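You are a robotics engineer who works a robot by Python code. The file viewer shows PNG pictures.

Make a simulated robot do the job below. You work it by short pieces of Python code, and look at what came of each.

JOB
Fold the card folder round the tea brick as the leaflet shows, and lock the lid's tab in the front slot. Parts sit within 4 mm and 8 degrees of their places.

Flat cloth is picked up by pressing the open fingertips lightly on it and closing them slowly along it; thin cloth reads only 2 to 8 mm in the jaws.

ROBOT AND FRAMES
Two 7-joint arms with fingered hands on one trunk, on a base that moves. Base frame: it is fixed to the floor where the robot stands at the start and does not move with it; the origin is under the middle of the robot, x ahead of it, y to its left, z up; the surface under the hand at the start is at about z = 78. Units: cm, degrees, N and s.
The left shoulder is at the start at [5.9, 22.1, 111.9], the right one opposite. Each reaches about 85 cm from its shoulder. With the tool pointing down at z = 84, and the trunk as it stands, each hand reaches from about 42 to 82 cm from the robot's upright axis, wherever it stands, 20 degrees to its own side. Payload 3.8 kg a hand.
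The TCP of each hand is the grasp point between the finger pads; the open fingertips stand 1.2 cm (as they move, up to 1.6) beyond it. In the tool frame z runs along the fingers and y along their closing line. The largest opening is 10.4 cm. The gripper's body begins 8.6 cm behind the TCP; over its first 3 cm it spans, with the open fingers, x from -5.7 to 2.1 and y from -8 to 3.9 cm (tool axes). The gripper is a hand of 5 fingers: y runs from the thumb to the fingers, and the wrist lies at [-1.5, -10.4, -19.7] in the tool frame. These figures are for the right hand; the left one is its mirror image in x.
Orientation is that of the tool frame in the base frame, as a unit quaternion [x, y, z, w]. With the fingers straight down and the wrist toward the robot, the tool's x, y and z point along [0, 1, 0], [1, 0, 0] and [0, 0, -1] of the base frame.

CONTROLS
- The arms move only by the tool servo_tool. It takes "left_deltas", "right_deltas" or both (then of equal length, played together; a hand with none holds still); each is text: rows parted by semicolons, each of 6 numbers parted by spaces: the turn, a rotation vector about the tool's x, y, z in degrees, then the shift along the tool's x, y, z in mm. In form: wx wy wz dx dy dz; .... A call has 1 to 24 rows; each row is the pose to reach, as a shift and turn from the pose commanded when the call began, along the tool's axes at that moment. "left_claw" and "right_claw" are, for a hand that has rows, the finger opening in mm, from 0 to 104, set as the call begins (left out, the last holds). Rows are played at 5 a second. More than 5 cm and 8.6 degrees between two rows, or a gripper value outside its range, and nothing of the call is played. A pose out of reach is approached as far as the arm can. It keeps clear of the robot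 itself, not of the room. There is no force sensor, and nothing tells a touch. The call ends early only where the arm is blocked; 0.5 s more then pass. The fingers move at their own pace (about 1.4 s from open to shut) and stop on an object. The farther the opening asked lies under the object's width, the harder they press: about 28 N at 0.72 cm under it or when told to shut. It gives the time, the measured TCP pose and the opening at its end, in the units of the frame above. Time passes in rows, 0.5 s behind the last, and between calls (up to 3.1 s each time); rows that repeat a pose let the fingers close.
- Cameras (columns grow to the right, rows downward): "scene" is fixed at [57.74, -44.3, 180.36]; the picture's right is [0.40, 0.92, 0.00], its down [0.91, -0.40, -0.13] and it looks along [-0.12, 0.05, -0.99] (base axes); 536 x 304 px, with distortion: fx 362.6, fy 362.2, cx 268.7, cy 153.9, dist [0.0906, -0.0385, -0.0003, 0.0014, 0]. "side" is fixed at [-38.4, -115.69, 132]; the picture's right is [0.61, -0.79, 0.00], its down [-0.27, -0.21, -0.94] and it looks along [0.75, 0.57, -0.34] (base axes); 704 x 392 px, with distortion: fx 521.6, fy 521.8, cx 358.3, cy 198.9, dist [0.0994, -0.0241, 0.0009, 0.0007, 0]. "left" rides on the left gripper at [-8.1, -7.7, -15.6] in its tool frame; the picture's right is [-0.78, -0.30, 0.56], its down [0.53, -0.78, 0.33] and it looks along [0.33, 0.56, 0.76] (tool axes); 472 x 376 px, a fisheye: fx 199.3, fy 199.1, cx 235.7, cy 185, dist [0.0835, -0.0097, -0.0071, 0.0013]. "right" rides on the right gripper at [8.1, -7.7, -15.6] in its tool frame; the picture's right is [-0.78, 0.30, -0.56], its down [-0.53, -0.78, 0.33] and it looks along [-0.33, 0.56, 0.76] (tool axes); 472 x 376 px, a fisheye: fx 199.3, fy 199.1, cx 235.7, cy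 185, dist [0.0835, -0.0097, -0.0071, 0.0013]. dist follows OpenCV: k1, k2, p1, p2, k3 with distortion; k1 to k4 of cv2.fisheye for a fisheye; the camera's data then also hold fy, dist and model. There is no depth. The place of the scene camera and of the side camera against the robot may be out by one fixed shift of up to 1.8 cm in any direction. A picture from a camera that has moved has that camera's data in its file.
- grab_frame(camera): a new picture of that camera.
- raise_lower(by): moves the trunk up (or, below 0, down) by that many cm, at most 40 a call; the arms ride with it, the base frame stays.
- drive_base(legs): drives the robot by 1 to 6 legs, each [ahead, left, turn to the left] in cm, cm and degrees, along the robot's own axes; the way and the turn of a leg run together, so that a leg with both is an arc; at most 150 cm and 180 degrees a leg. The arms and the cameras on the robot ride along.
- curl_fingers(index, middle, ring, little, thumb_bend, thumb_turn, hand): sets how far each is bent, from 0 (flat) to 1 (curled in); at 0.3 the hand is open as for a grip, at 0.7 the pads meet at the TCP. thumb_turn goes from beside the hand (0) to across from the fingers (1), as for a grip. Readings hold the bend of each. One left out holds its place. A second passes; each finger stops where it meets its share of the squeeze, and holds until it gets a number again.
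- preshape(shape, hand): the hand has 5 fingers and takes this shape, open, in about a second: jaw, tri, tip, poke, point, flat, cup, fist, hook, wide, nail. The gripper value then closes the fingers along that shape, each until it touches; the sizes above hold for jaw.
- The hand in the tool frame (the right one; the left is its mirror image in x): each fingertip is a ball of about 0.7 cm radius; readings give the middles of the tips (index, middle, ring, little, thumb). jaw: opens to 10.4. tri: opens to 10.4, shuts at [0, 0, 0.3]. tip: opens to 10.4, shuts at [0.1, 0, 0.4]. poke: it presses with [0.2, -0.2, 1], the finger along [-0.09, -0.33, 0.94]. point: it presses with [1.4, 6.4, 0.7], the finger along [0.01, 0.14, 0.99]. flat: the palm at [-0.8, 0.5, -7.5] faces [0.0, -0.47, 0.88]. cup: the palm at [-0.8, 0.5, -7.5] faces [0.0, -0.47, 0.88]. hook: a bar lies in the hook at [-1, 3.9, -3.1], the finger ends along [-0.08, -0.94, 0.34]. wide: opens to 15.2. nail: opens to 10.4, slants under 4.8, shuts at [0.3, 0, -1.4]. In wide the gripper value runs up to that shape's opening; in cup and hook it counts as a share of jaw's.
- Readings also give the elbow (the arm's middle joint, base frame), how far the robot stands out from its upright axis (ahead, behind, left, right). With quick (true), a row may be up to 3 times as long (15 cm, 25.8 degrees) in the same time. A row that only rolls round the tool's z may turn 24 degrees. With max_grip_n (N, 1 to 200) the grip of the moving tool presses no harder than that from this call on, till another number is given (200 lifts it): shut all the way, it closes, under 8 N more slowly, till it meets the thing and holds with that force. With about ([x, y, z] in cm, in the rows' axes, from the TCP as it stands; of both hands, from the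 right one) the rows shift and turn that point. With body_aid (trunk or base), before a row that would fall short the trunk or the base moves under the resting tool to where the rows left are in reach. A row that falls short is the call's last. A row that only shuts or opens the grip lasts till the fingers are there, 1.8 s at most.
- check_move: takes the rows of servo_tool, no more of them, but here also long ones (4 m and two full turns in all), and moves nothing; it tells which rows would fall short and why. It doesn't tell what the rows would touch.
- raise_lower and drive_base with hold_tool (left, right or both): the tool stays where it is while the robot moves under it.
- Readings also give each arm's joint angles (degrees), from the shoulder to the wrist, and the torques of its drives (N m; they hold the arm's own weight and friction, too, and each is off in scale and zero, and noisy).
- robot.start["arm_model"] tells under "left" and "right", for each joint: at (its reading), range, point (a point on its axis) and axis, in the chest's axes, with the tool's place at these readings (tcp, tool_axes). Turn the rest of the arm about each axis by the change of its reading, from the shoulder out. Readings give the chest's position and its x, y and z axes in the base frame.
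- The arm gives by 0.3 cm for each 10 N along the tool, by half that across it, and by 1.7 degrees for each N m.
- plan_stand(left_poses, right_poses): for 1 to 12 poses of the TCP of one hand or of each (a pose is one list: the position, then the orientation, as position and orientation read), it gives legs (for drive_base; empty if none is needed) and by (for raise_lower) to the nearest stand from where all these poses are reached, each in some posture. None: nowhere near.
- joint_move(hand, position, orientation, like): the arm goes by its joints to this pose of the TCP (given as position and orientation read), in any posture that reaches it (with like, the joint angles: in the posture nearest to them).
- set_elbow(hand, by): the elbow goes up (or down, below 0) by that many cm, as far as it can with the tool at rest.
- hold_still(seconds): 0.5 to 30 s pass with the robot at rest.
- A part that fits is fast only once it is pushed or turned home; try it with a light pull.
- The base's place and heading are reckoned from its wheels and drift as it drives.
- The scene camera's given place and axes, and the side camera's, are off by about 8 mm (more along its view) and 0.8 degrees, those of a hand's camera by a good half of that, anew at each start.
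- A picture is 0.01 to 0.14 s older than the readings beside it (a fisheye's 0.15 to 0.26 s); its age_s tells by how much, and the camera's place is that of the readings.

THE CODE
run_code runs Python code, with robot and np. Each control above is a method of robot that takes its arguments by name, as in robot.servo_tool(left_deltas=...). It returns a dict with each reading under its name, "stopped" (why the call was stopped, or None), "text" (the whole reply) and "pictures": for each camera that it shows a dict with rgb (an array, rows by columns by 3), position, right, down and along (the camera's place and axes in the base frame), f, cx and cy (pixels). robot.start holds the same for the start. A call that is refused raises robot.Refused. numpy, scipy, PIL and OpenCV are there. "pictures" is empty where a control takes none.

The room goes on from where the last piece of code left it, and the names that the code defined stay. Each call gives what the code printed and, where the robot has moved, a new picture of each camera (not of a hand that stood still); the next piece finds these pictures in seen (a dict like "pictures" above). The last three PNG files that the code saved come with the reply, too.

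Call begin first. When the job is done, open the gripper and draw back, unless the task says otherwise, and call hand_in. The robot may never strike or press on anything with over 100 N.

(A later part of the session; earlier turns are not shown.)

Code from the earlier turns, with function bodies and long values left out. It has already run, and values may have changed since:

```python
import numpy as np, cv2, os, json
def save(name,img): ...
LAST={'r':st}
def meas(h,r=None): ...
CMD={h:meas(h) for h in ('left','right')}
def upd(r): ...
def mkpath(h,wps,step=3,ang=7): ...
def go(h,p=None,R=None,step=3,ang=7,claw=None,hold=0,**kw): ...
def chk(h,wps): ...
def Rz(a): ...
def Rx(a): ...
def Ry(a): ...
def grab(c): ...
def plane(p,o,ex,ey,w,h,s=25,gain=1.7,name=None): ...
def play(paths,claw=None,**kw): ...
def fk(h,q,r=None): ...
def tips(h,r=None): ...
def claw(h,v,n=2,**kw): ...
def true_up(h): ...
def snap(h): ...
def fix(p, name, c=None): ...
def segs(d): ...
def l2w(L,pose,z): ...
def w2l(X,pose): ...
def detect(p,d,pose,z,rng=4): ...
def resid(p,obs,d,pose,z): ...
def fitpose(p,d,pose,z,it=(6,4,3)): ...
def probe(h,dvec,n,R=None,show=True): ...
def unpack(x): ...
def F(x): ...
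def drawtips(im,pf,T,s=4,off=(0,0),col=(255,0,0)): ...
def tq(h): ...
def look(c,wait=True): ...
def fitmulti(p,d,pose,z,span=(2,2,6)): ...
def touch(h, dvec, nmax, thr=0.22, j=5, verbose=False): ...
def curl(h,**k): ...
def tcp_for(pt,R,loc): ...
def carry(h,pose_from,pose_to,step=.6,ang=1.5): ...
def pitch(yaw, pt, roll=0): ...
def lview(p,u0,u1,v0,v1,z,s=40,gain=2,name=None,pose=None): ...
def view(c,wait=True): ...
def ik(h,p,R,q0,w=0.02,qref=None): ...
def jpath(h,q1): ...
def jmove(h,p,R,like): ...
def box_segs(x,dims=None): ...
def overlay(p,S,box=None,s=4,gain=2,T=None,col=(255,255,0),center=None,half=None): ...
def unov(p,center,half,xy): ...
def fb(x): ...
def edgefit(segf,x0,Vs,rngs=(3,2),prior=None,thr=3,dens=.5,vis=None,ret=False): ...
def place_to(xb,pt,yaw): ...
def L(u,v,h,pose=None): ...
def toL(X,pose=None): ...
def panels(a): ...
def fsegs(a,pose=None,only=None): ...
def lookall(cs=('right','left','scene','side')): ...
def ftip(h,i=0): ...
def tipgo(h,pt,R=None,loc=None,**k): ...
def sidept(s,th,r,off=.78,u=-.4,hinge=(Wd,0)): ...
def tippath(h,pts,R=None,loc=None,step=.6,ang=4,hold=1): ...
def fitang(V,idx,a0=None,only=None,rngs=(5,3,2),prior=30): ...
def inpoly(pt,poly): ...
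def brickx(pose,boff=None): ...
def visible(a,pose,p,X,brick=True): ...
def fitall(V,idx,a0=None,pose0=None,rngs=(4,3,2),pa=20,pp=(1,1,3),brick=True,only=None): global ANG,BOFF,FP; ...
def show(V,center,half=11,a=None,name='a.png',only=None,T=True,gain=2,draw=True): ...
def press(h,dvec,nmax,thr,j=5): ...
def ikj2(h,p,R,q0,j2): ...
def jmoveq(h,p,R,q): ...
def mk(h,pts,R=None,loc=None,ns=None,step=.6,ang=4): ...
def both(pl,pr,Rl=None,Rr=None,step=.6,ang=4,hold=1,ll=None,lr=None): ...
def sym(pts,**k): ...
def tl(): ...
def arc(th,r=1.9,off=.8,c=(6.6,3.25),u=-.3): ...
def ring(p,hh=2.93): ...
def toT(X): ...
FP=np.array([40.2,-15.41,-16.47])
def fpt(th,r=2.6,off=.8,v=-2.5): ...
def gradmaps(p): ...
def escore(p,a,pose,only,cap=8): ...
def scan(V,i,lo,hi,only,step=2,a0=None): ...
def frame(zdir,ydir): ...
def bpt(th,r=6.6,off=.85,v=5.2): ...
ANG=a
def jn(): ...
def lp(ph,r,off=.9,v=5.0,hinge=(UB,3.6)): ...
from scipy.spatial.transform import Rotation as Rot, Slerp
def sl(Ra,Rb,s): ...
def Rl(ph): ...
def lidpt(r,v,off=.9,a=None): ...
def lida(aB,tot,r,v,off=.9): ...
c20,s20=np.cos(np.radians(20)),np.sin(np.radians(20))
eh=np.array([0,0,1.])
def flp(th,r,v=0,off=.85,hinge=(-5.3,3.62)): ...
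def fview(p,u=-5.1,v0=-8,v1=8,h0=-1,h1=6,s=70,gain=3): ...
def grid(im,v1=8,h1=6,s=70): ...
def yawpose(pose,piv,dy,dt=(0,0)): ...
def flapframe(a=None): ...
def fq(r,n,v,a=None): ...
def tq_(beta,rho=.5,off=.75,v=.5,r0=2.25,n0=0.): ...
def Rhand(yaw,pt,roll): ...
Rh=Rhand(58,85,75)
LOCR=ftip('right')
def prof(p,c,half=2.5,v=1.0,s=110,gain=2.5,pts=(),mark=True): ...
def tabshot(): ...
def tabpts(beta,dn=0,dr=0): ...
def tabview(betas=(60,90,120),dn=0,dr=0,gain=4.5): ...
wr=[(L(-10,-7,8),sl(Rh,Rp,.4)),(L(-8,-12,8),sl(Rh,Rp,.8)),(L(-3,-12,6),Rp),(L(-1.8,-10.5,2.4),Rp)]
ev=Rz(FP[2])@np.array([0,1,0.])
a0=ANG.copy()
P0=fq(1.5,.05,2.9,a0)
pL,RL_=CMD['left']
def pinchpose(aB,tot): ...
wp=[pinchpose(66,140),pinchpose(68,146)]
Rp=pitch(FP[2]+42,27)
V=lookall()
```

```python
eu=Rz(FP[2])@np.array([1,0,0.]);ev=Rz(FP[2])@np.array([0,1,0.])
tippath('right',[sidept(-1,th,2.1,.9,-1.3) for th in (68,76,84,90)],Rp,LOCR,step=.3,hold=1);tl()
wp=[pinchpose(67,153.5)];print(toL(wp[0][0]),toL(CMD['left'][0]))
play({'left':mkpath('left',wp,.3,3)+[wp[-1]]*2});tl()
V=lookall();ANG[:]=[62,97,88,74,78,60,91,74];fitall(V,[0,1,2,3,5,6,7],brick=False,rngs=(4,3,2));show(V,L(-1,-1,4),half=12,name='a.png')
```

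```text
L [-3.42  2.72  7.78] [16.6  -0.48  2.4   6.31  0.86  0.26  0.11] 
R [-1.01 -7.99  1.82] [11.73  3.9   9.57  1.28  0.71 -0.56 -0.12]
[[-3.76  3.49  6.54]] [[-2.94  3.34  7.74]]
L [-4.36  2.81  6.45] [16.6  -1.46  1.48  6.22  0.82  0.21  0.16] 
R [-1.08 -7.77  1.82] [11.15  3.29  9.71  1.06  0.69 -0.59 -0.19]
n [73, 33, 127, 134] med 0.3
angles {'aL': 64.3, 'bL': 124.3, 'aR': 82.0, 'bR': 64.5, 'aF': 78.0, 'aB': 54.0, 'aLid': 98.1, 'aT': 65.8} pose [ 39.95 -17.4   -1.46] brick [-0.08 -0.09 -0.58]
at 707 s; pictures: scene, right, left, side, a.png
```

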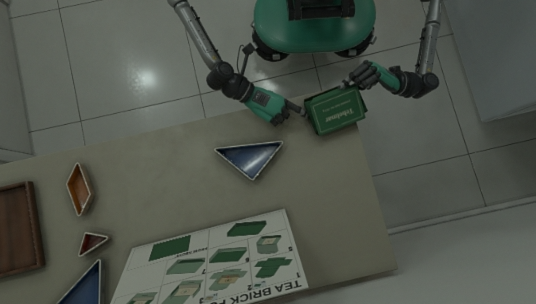

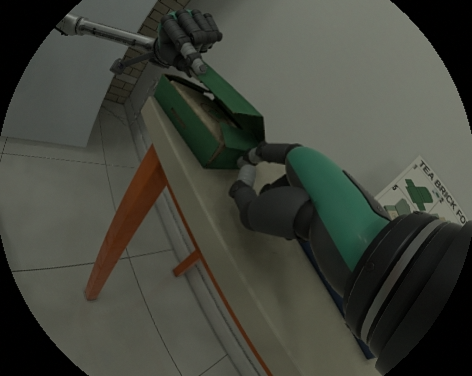

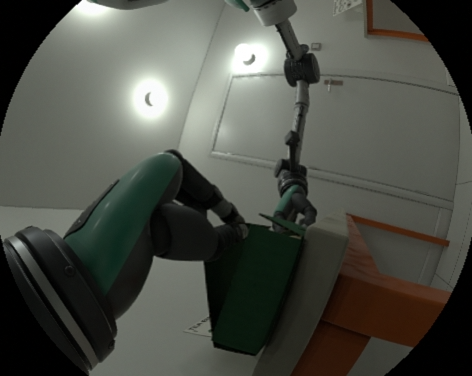

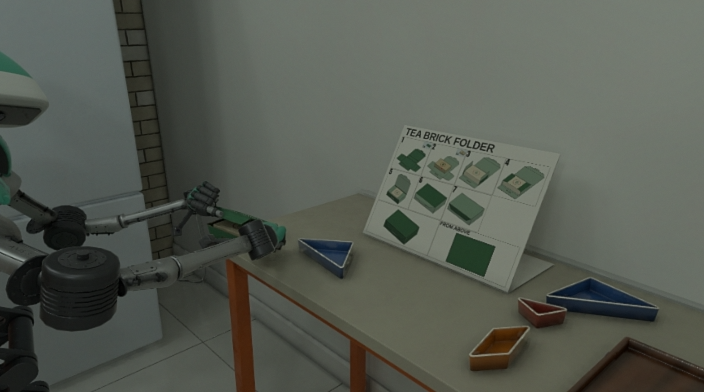

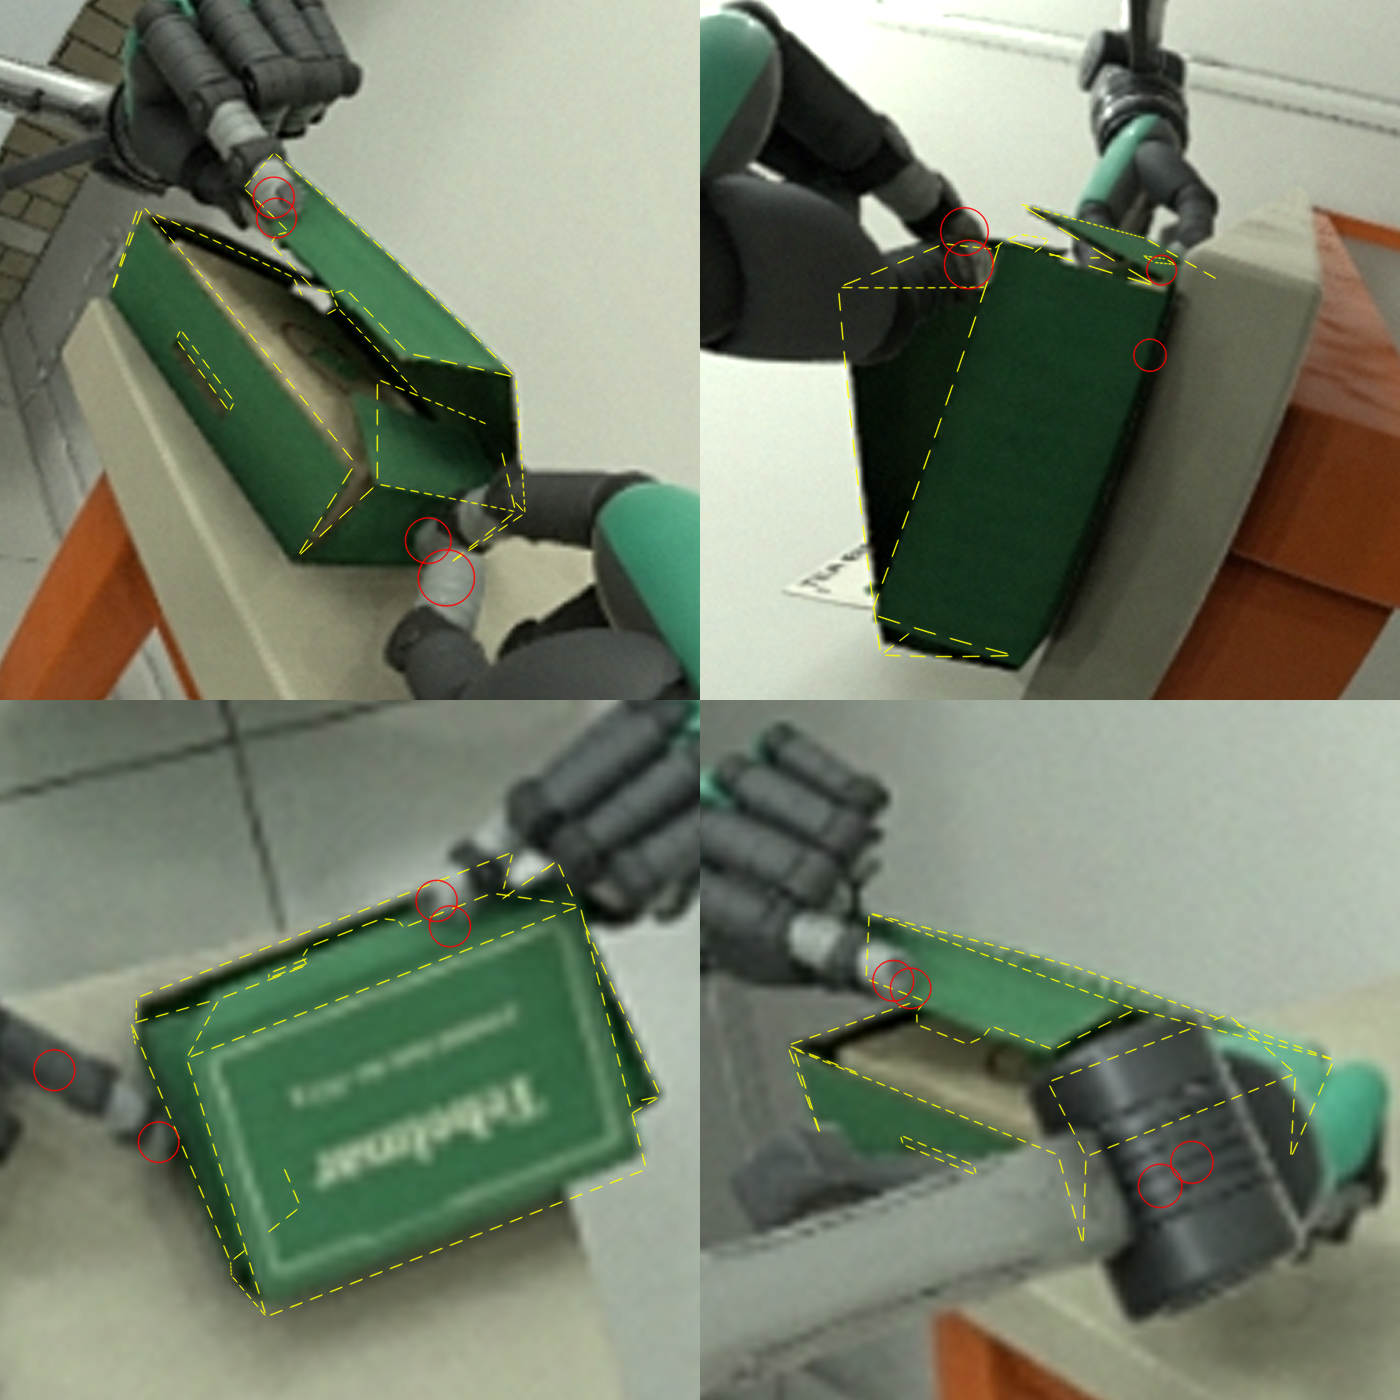

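```python
FP[:]=[40.0,-17.4,-1.5];ANG[:]=[64,93,83,74,78,58,94,66]
eu=Rz(FP[2])@np.array([1,0,0.]);ev=Rz(FP[2])@np.array([0,1,0.])
go('right',CMD['right'][0]+ev*.35+eh*.15,step=.15,hold=2);tl()
tippath('right',[L(-1.3,-9.3,2.4),L(-1,-9.5,8.5),lidpt(7.3,-4.8,2.2)],Rp,LOCR,step=1,hold=2);tl();jn()
V=lookall();ANG[2:4]=[84,74];fitall(V,[0,2,3,5,6,7],brick=False,rngs=(4,3,2));show(V,L(-1,-1,4),half=12,name='a.png');print(toL(tips('right')))
```

```text
L [-4.18  2.87  6.45] [16.51 -1.13  1.69  6.39  0.8   0.16  0.11] 
R [-0.84 -7.65  2.13] [11.78  2.69  9.62  1.27  0.81 -0.54 -0.16]
L [-4.17  2.85  6.45] [16.2  -0.85  2.09  6.52  0.87  0.21  0.13] 
R [ 0.91 -5.    8.39] [11.6   2.41 10.13  0.41  0.72 -0.9  -0.23]
jl [ 51.  15. -22.  77. -51.  72.  51.] jr [ 99.  59. -82.  90. -49.  38. 127.]
n [140, 44, 99, 106] med 0.31
angles {'aL': 64.6, 'bL': 93.0, 'aR': 87.9, 'bR': 79.2, 'aF': 78.0, 'aB': 51.8, 'aLid': 100.8, 'aT': 55.8} pose [ 39.92 -17.41  -1.47] brick [-0.08 -0.09 -0.58]
[[  0.98  -5.02   8.39]
 [ -4.07 -12.58  10.26]
 [ -3.41 -14.02  10.62]
 [ -2.73 -15.15  10.88]
 [ -2.45  -7.52   9.37]]
at 712 s; pictures: scene, right, side, a.png
```

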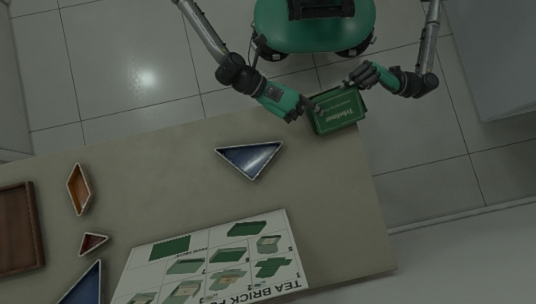

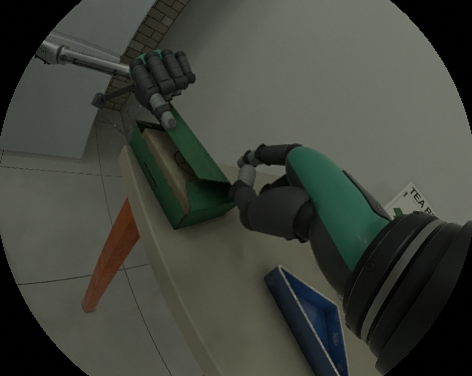

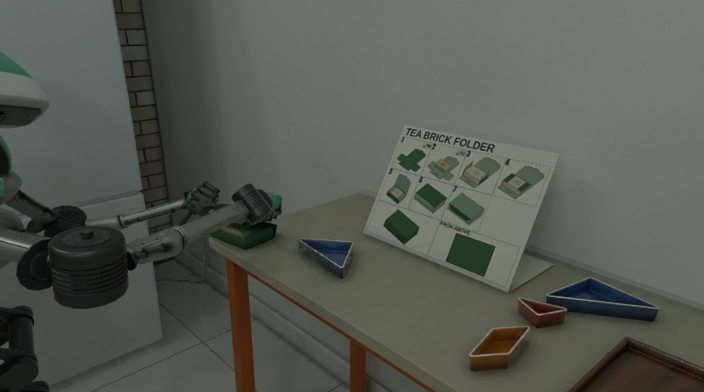

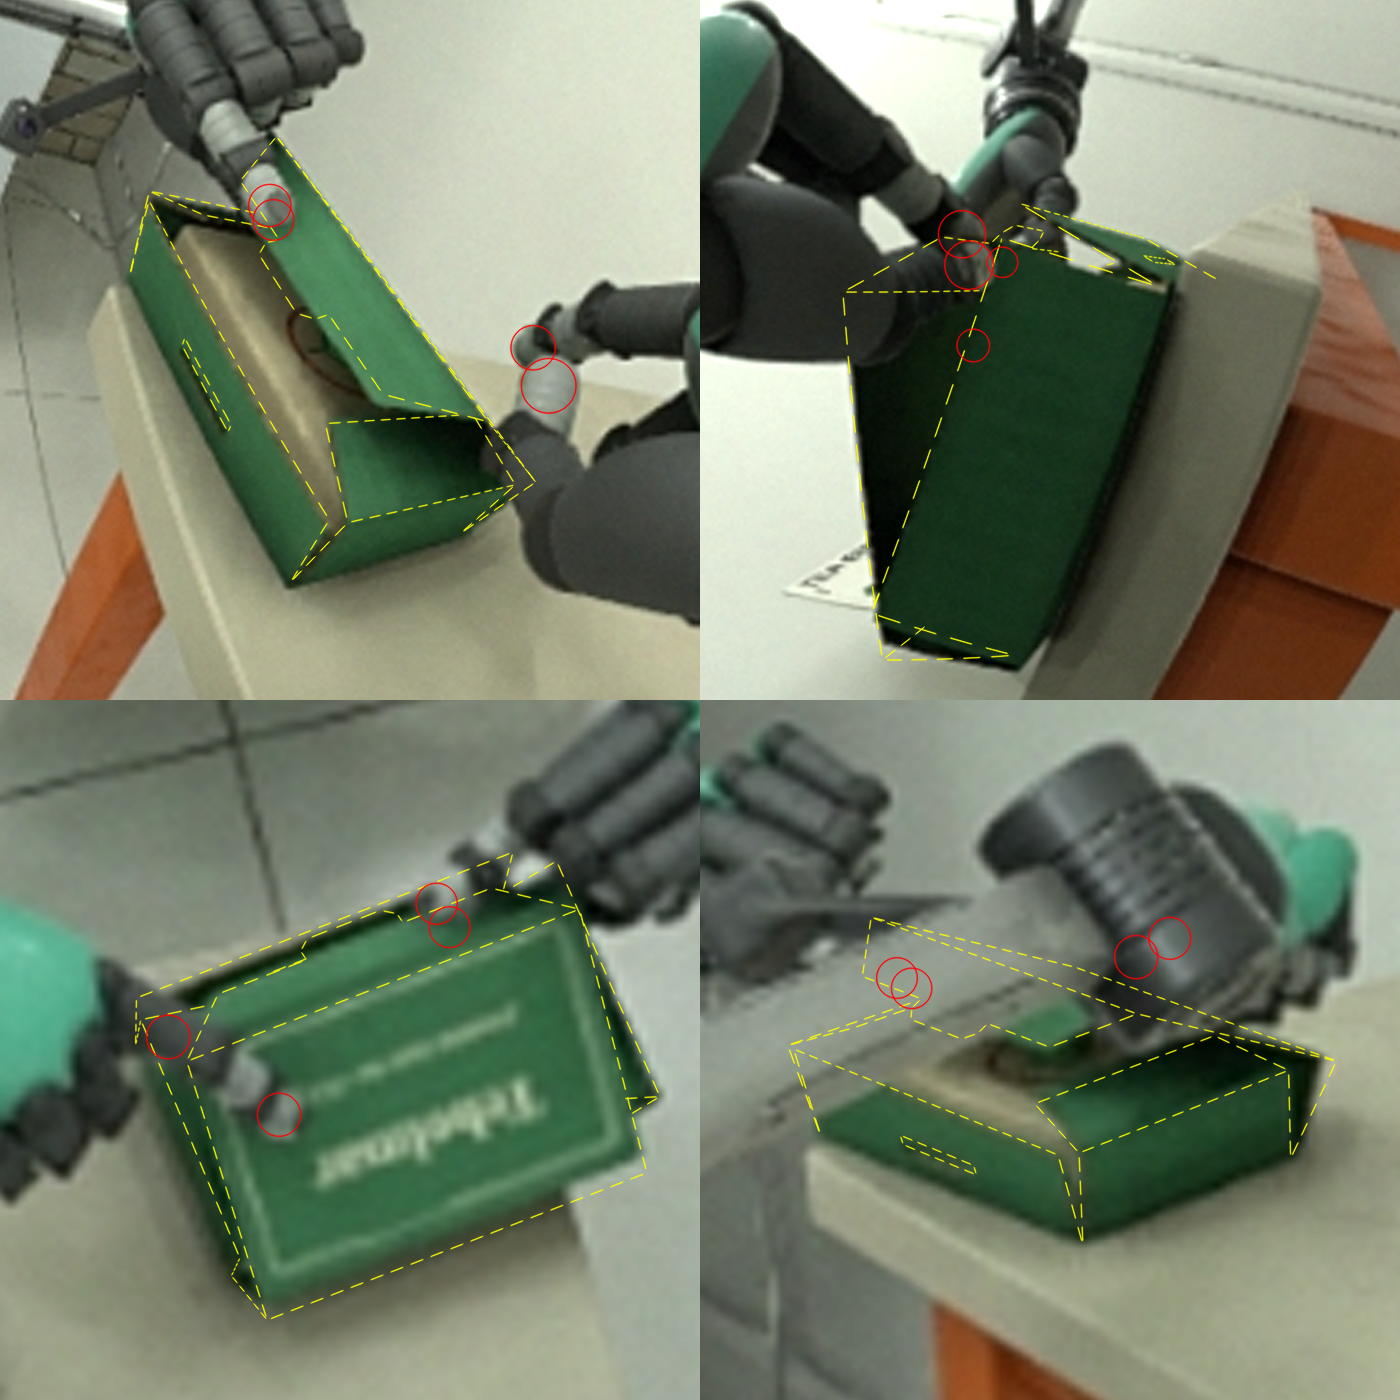

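```python
ANG[:]=[64,93,86,75,78,56,96.5,66]
tippath('right',[L(-.1,-5,8),lidpt(7.3,-5,.8)],Rp,LOCR,step=.4,hold=2);tl();print(toL(lidpt(7.3,-5,.8)))
claw('left',16,6);print(LAST['r']['left_opening'],toL(tips('left'))[[0,4]])
V=lookall();show(V,L(-2,2,5),half=9,name='a.png')
```

```text
L [-4.01  2.82  6.53] [16.5  -1.01  2.05  6.09  0.87  0.2   0.12] 
R [ 0.25 -5.02  7.03] [11.79  1.81  9.77  0.37  0.61 -0.86 -0.13]
[[-0.02 -5.    7.07]]
1.58 [[-4.54  2.64  7.34]
 [-2.38  3.27  5.21]]
at 718 s; pictures: scene, right, left, side, a.png
```

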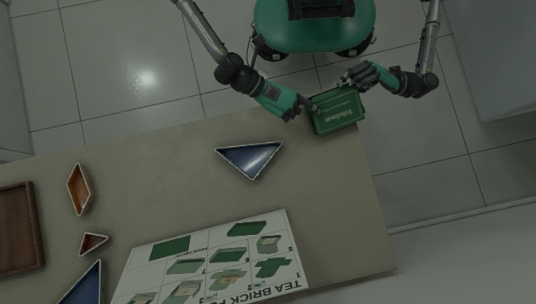

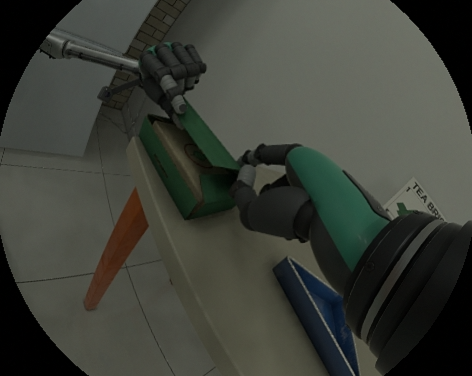

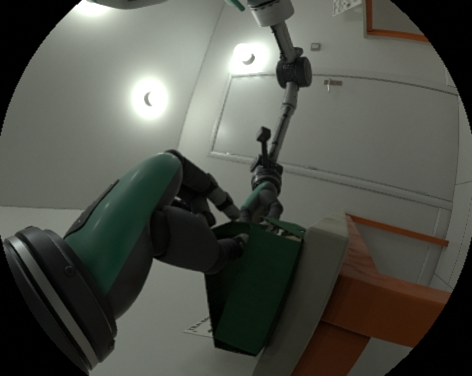

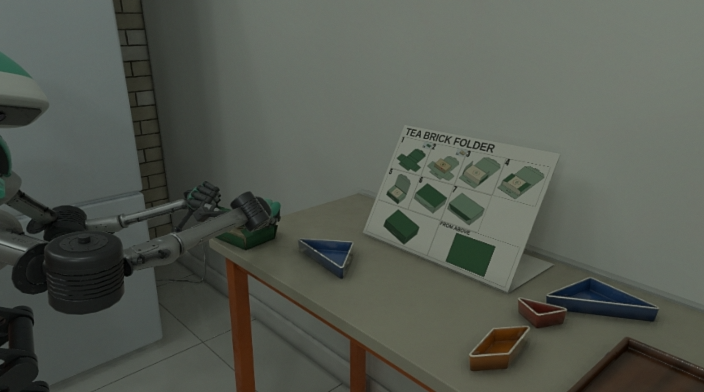

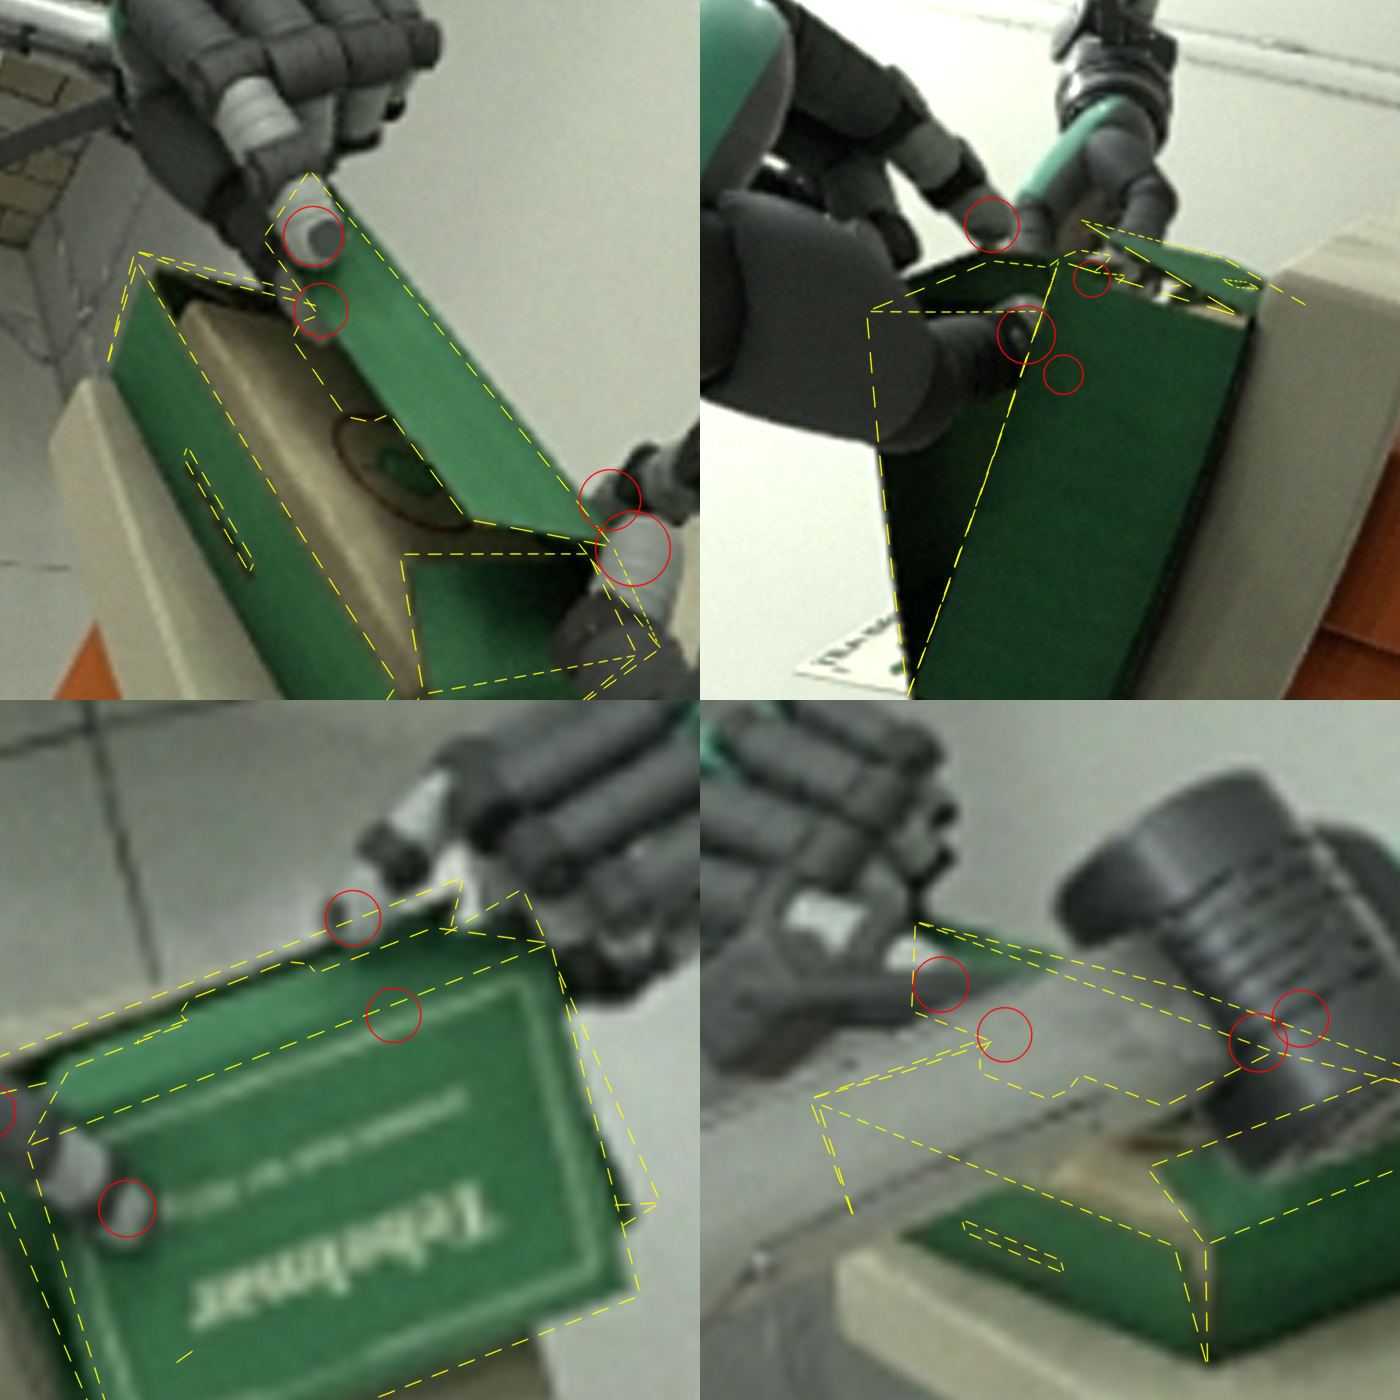

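```python
pL,RL_=CMD['left']
go('left',pL-RL_[:,2]*8,step=.7);go('left',pL-RL_[:,2]*12+eh*1,step=2)
upd(robot.preshape(shape='poke',hand='left'));upd(robot.hold_still(seconds=1));LOC=ftip('left');print(LOC);jn()
V=lookall();ANG[0:2]=[70,88];fitall(V,[0,1,2,3,5,6,7],brick=False,rngs=(4,3,2));show(V,L(-1,1,4),half=12,name='a.png')
Rlw=frame([.17,-.9,-.38],[.68,-.28,.68]);Rpin=frame([0,-c20,-s20],[1,0,.06])
q=np.array(LAST['r']['left_joint angles'])
for Rg,pg in ((Rlw,L(-1.3,9,2)),(Rpin,L(0,7,2))):
    R0_,p0_=(CMD['left'][1],CMD['left'][0]) if Rg is Rlw else (Rlw,L(-1.3,9,2))
    for s in np.linspace(.1,1,10):
        q,e=ik('left',(1-s)*p0_+s*pg,sl(R0_,Rg,s),q)
    print(q.round(),e)
```

```text
[-0.21  0.05  0.36]
jl [ 41.  28. -11.  91. -44.  78.  58.] jr [ 97.  60. -82.  91. -48.  37. 125.]
n [95, 92, 105, 73] med 0.27
angles {'aL': 73.1, 'bL': 85.7, 'aR': 81.9, 'bR': 82.5, 'aF': 78.0, 'aB': 64.1, 'aLid': 86.2, 'aT': 71.0} pose [ 40.07 -17.62  -1.77] brick [-0.08 -0.09 -0.58]
[ 32.  38. -34. 110. -35.  -0. 110.] 0.0007022306504378074
[ 56.  47. -55. 113.  10. -28. 123.] 0.00020011252640957894
at 725 s; pictures: scene, left, side, a.png
```

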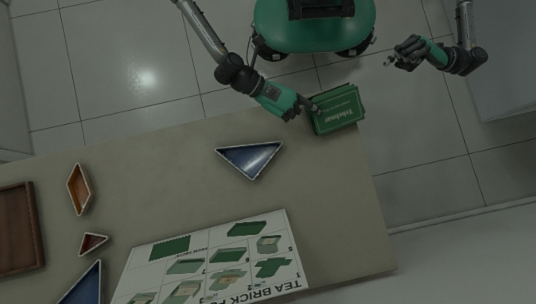

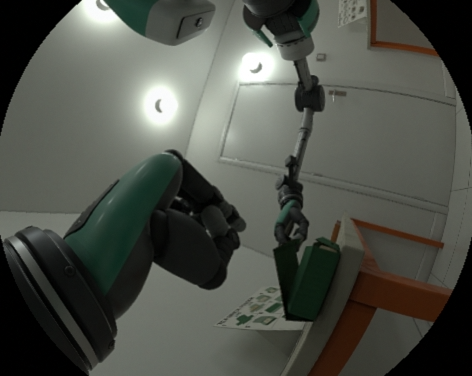

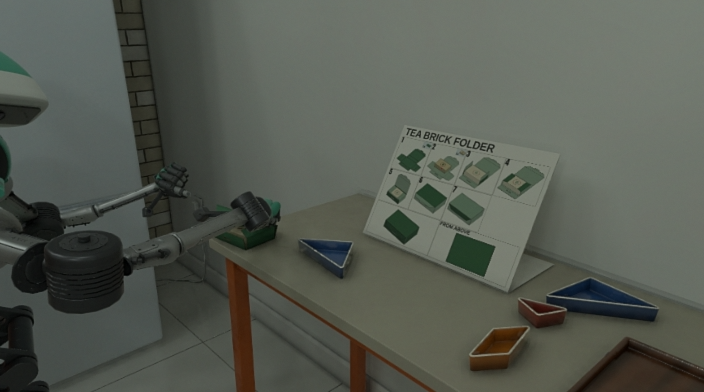

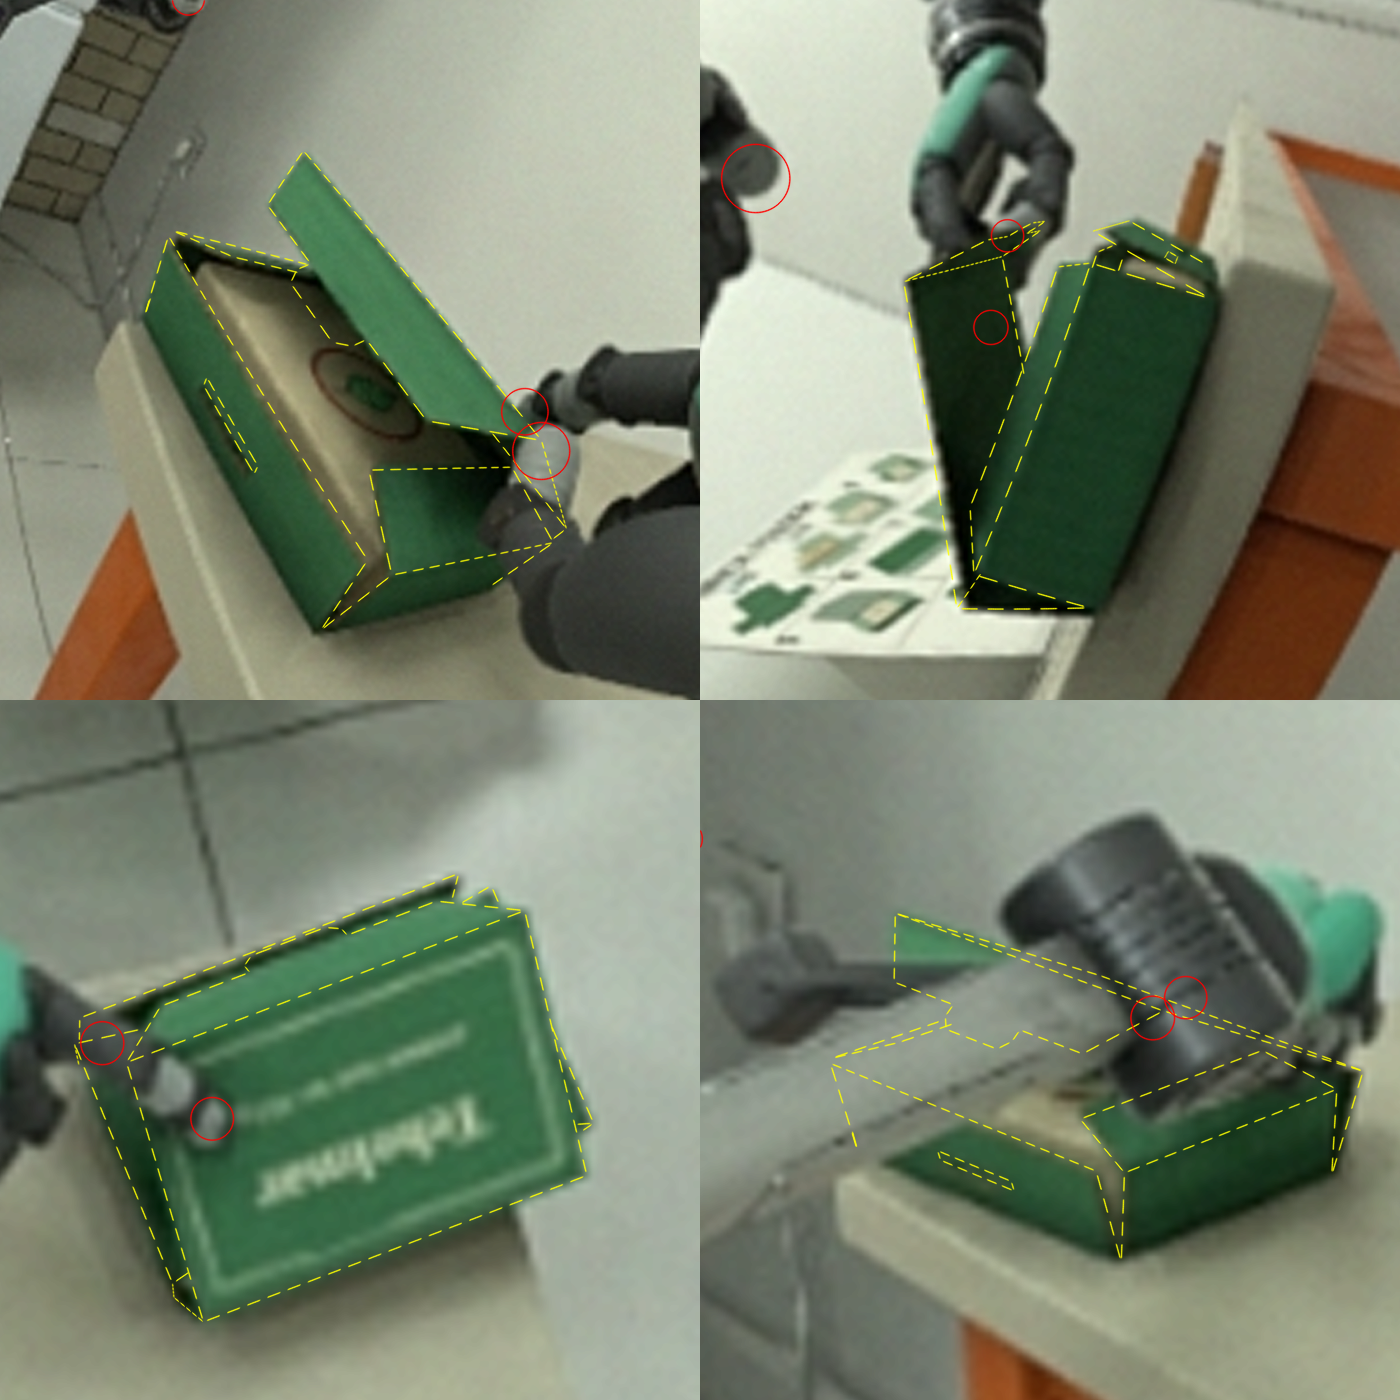

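```python
eu=Rz(FP[2])@np.array([1,0,0.]);ev=Rz(FP[2])@np.array([0,1,0.])
Rlw=Rz(-6)@frame([.17,-.9,-.38],[.68,-.28,.68])
tippath('left',[L(-1.5,15,4)],Rlw,LOC,step=1.5,ang=5,hold=1);jn()
tippath('left',[L(-1.3,10.5,2),sidept(1,70,2.2,1.1,-1.0)],Rlw,LOC,step=1,hold=0)
tippath('left',[sidept(1,th,2.25,.85,-1.0) for th in (76,83,89)],Rlw,LOC,step=.3,hold=1);tl();jn()
r_=np.linalg.norm((toL(CMD['right'][0]+Rp@LOCR)[0]-toL(lidpt(0,-5,.8))[0])[[0,2]]);print(r_)
tippath('right',[lida(66,t,r_,-5,.8) for t in (155,160)],Rp,LOCR,step=.4,hold=2);tl()
V=lookall();ANG[:]=[88,82,82,88,78,66,94,70];fitall(V,[0,2,5,6,7],brick=False,rngs=(4,3,2));show(V,L(-1,1,4),half=11,name='a.png')
```

```text
jl [ 27.  48. -23. 112. -36.  13. 120.] jr [ 97.  60. -82.  91. -48.  37. 125.]
L [-1.21  7.75  2.25] [13.33  1.35  4.59  6.19  0.09  0.59  0.  ] 
R [ 0.06 -4.81  7.04] [11.7   2.29  9.68  0.49  0.57 -0.74 -0.19]
jl [ 38.  39. -36. 105. -39.   7. 117.] jr [ 97.  60. -82.  91. -48.  37. 125.]
6.939421853668088
L [-0.94  7.57  2.26] [13.44  2.05  4.48  6.1   0.13  0.5   0.05] 
R [-0.45 -5.19  6.31] [11.21  1.88  9.4   0.51  0.56 -0.55 -0.15]
n [107, 60, 114, 57] med 0.32
angles {'aL': 83.1, 'bL': 82.0, 'aR': 81.5, 'bR': 88.0, 'aF': 78.0, 'aB': 64.9, 'aLid': 92.4, 'aT': 71.7} pose [ 40.02 -17.76  -2.79] brick [-0.08 -0.09 -0.58]
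at 734 s; pictures: scene, right, left, side, a.png
```

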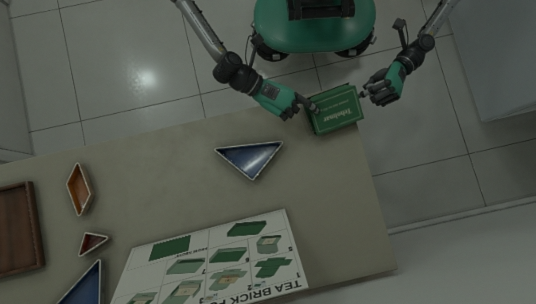

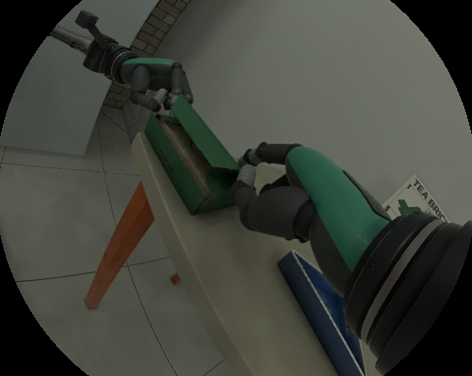

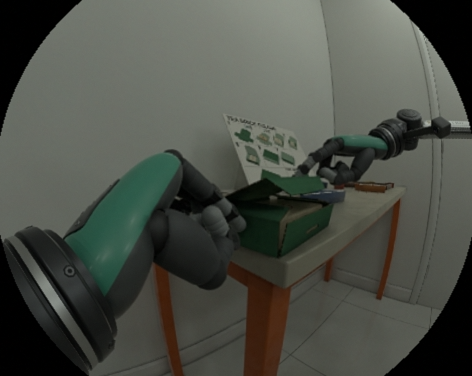

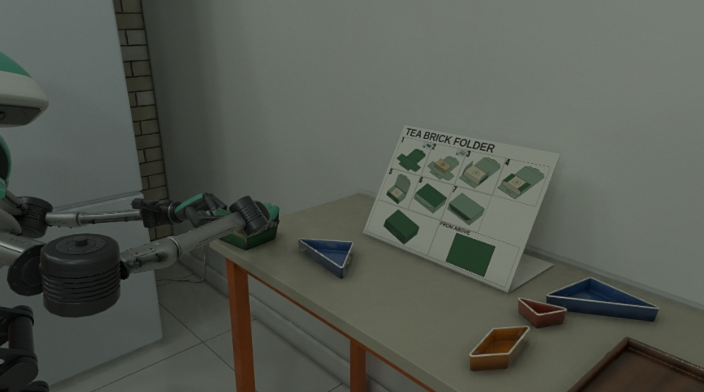

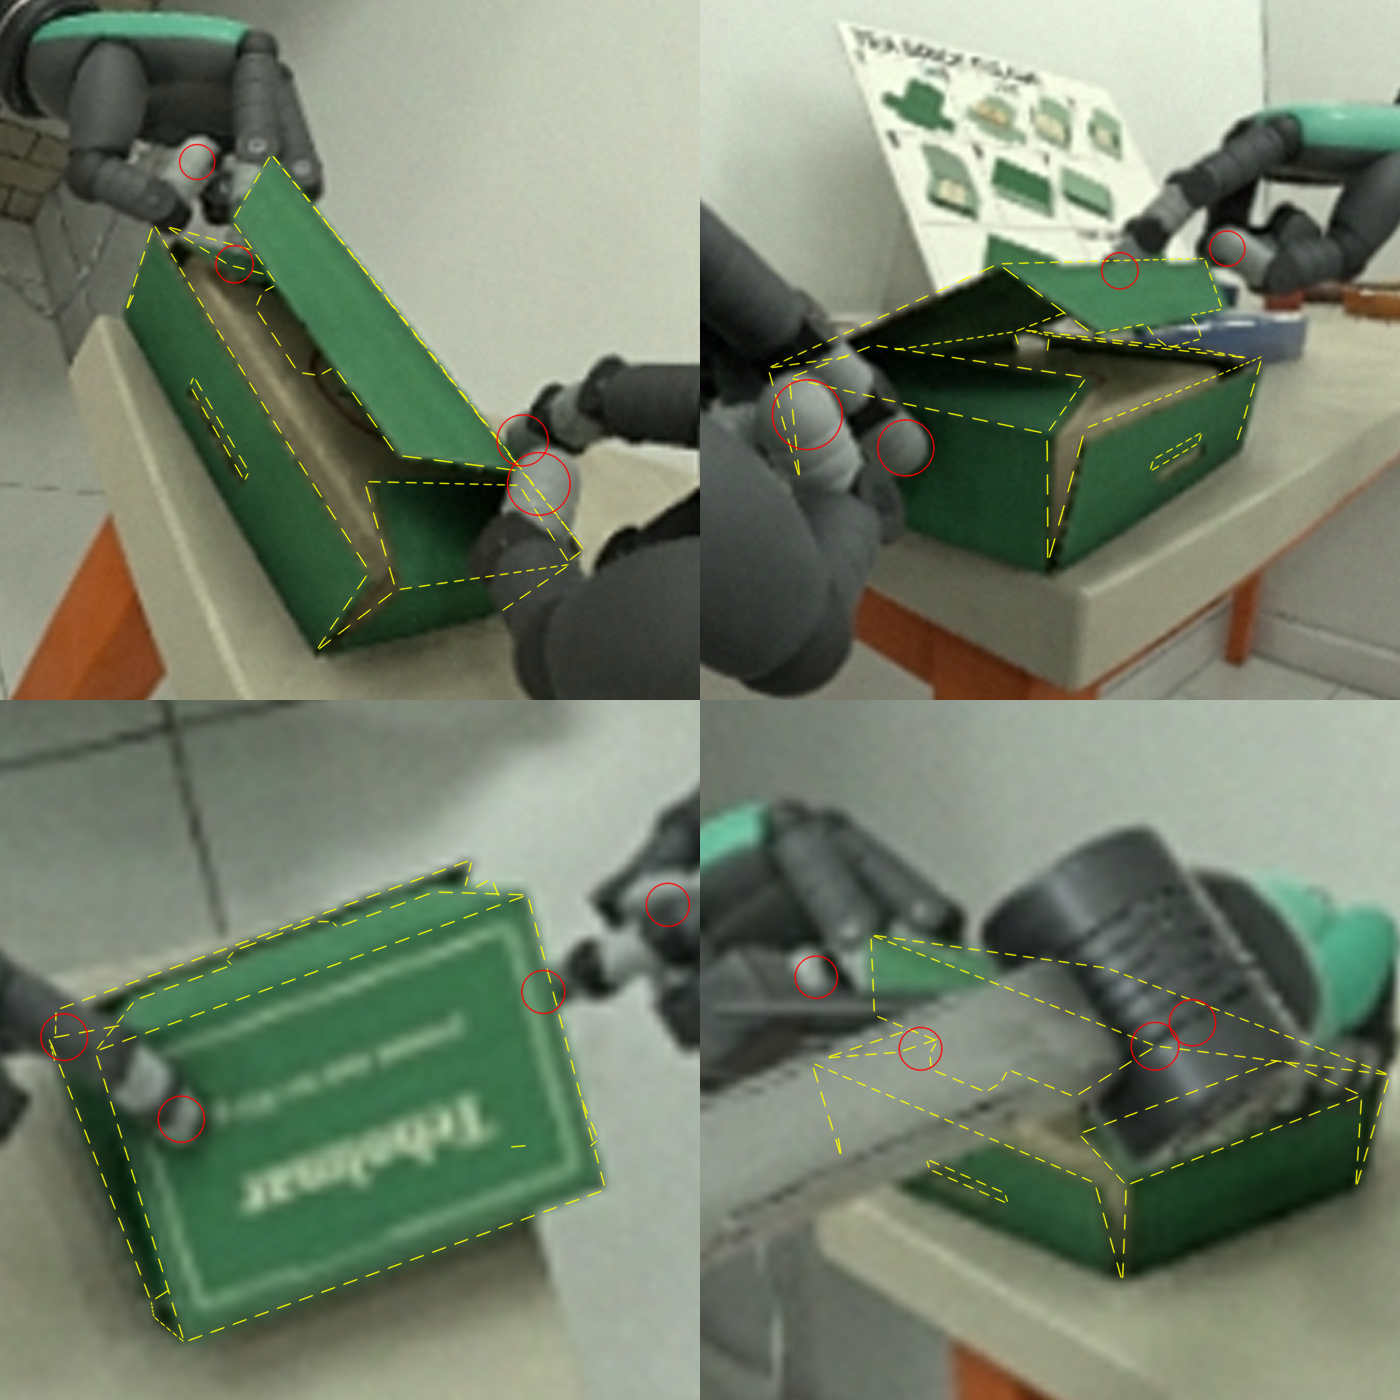

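```python
eu=Rz(FP[2])@np.array([1,0,0.]);ev=Rz(FP[2])@np.array([0,1,0.])
go('left',CMD['left'][0]-ev*.35+eh*.05,step=.15,hold=2);tl()
tippath('left',[L(-1.0,10,2.4),L(-1,17,3.5)],Rlw,LOC,step=1,hold=0)
upd(robot.preshape(shape='wide',hand='left'));upd(robot.hold_still(seconds=1))
c25,s25=np.cos(np.radians(25)),np.sin(np.radians(25))
Rpin=frame([0,-c25,-s25],[1,0,.08])
go('left',L(0,15,4),Rpin,step=2,ang=5,claw=122,hold=5,max_grip_n=10);jn()
V=lookall();fitall(V,[0,2,5,6,7],brick=False,rngs=(4,3,2));show(V,L(-1,3,4),half=13,name='a.png')
print(LAST['r']['left_opening']);print(toL(tips('left')),toT(L(5,6,0)),toT(L(-5,6,0)),toL(V['left']['position']))
```

```text
L [-1.39  7.34  2.36] [13.6   1.82  4.76  6.31  0.13  0.53  0.02] 
R [-0.25 -5.09  6.46] [11.69  2.05  9.6   0.53  0.57 -0.7  -0.18]
jl [ 78.  68. -76. 121.  15. -21. 133.] jr [ 96.  61. -82.  92. -48.  36. 124.]
n [96, 117, 122, 79] med 0.33
angles {'aL': 88.5, 'bL': 82.0, 'aR': 82.6, 'bR': 88.0, 'aF': 78.0, 'aB': 69.5, 'aLid': 87.6, 'aT': 69.1} pose [ 39.86 -18.06  -2.01] brick [-0.08 -0.09 -0.58]
11.87
[[ 7.1  14.78  5.14]
 [ 7.4  15.4   3.55]
 [ 7.48 16.5   2.24]
 [ 7.34 18.91  1.77]
 [-6.47 15.73  3.68]] [[10.61 -0.02]] [[0.7  1.29]] [[-7.24 25.81 17.61]]
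at 743 s; pictures: scene, right, left, side, a.png
```

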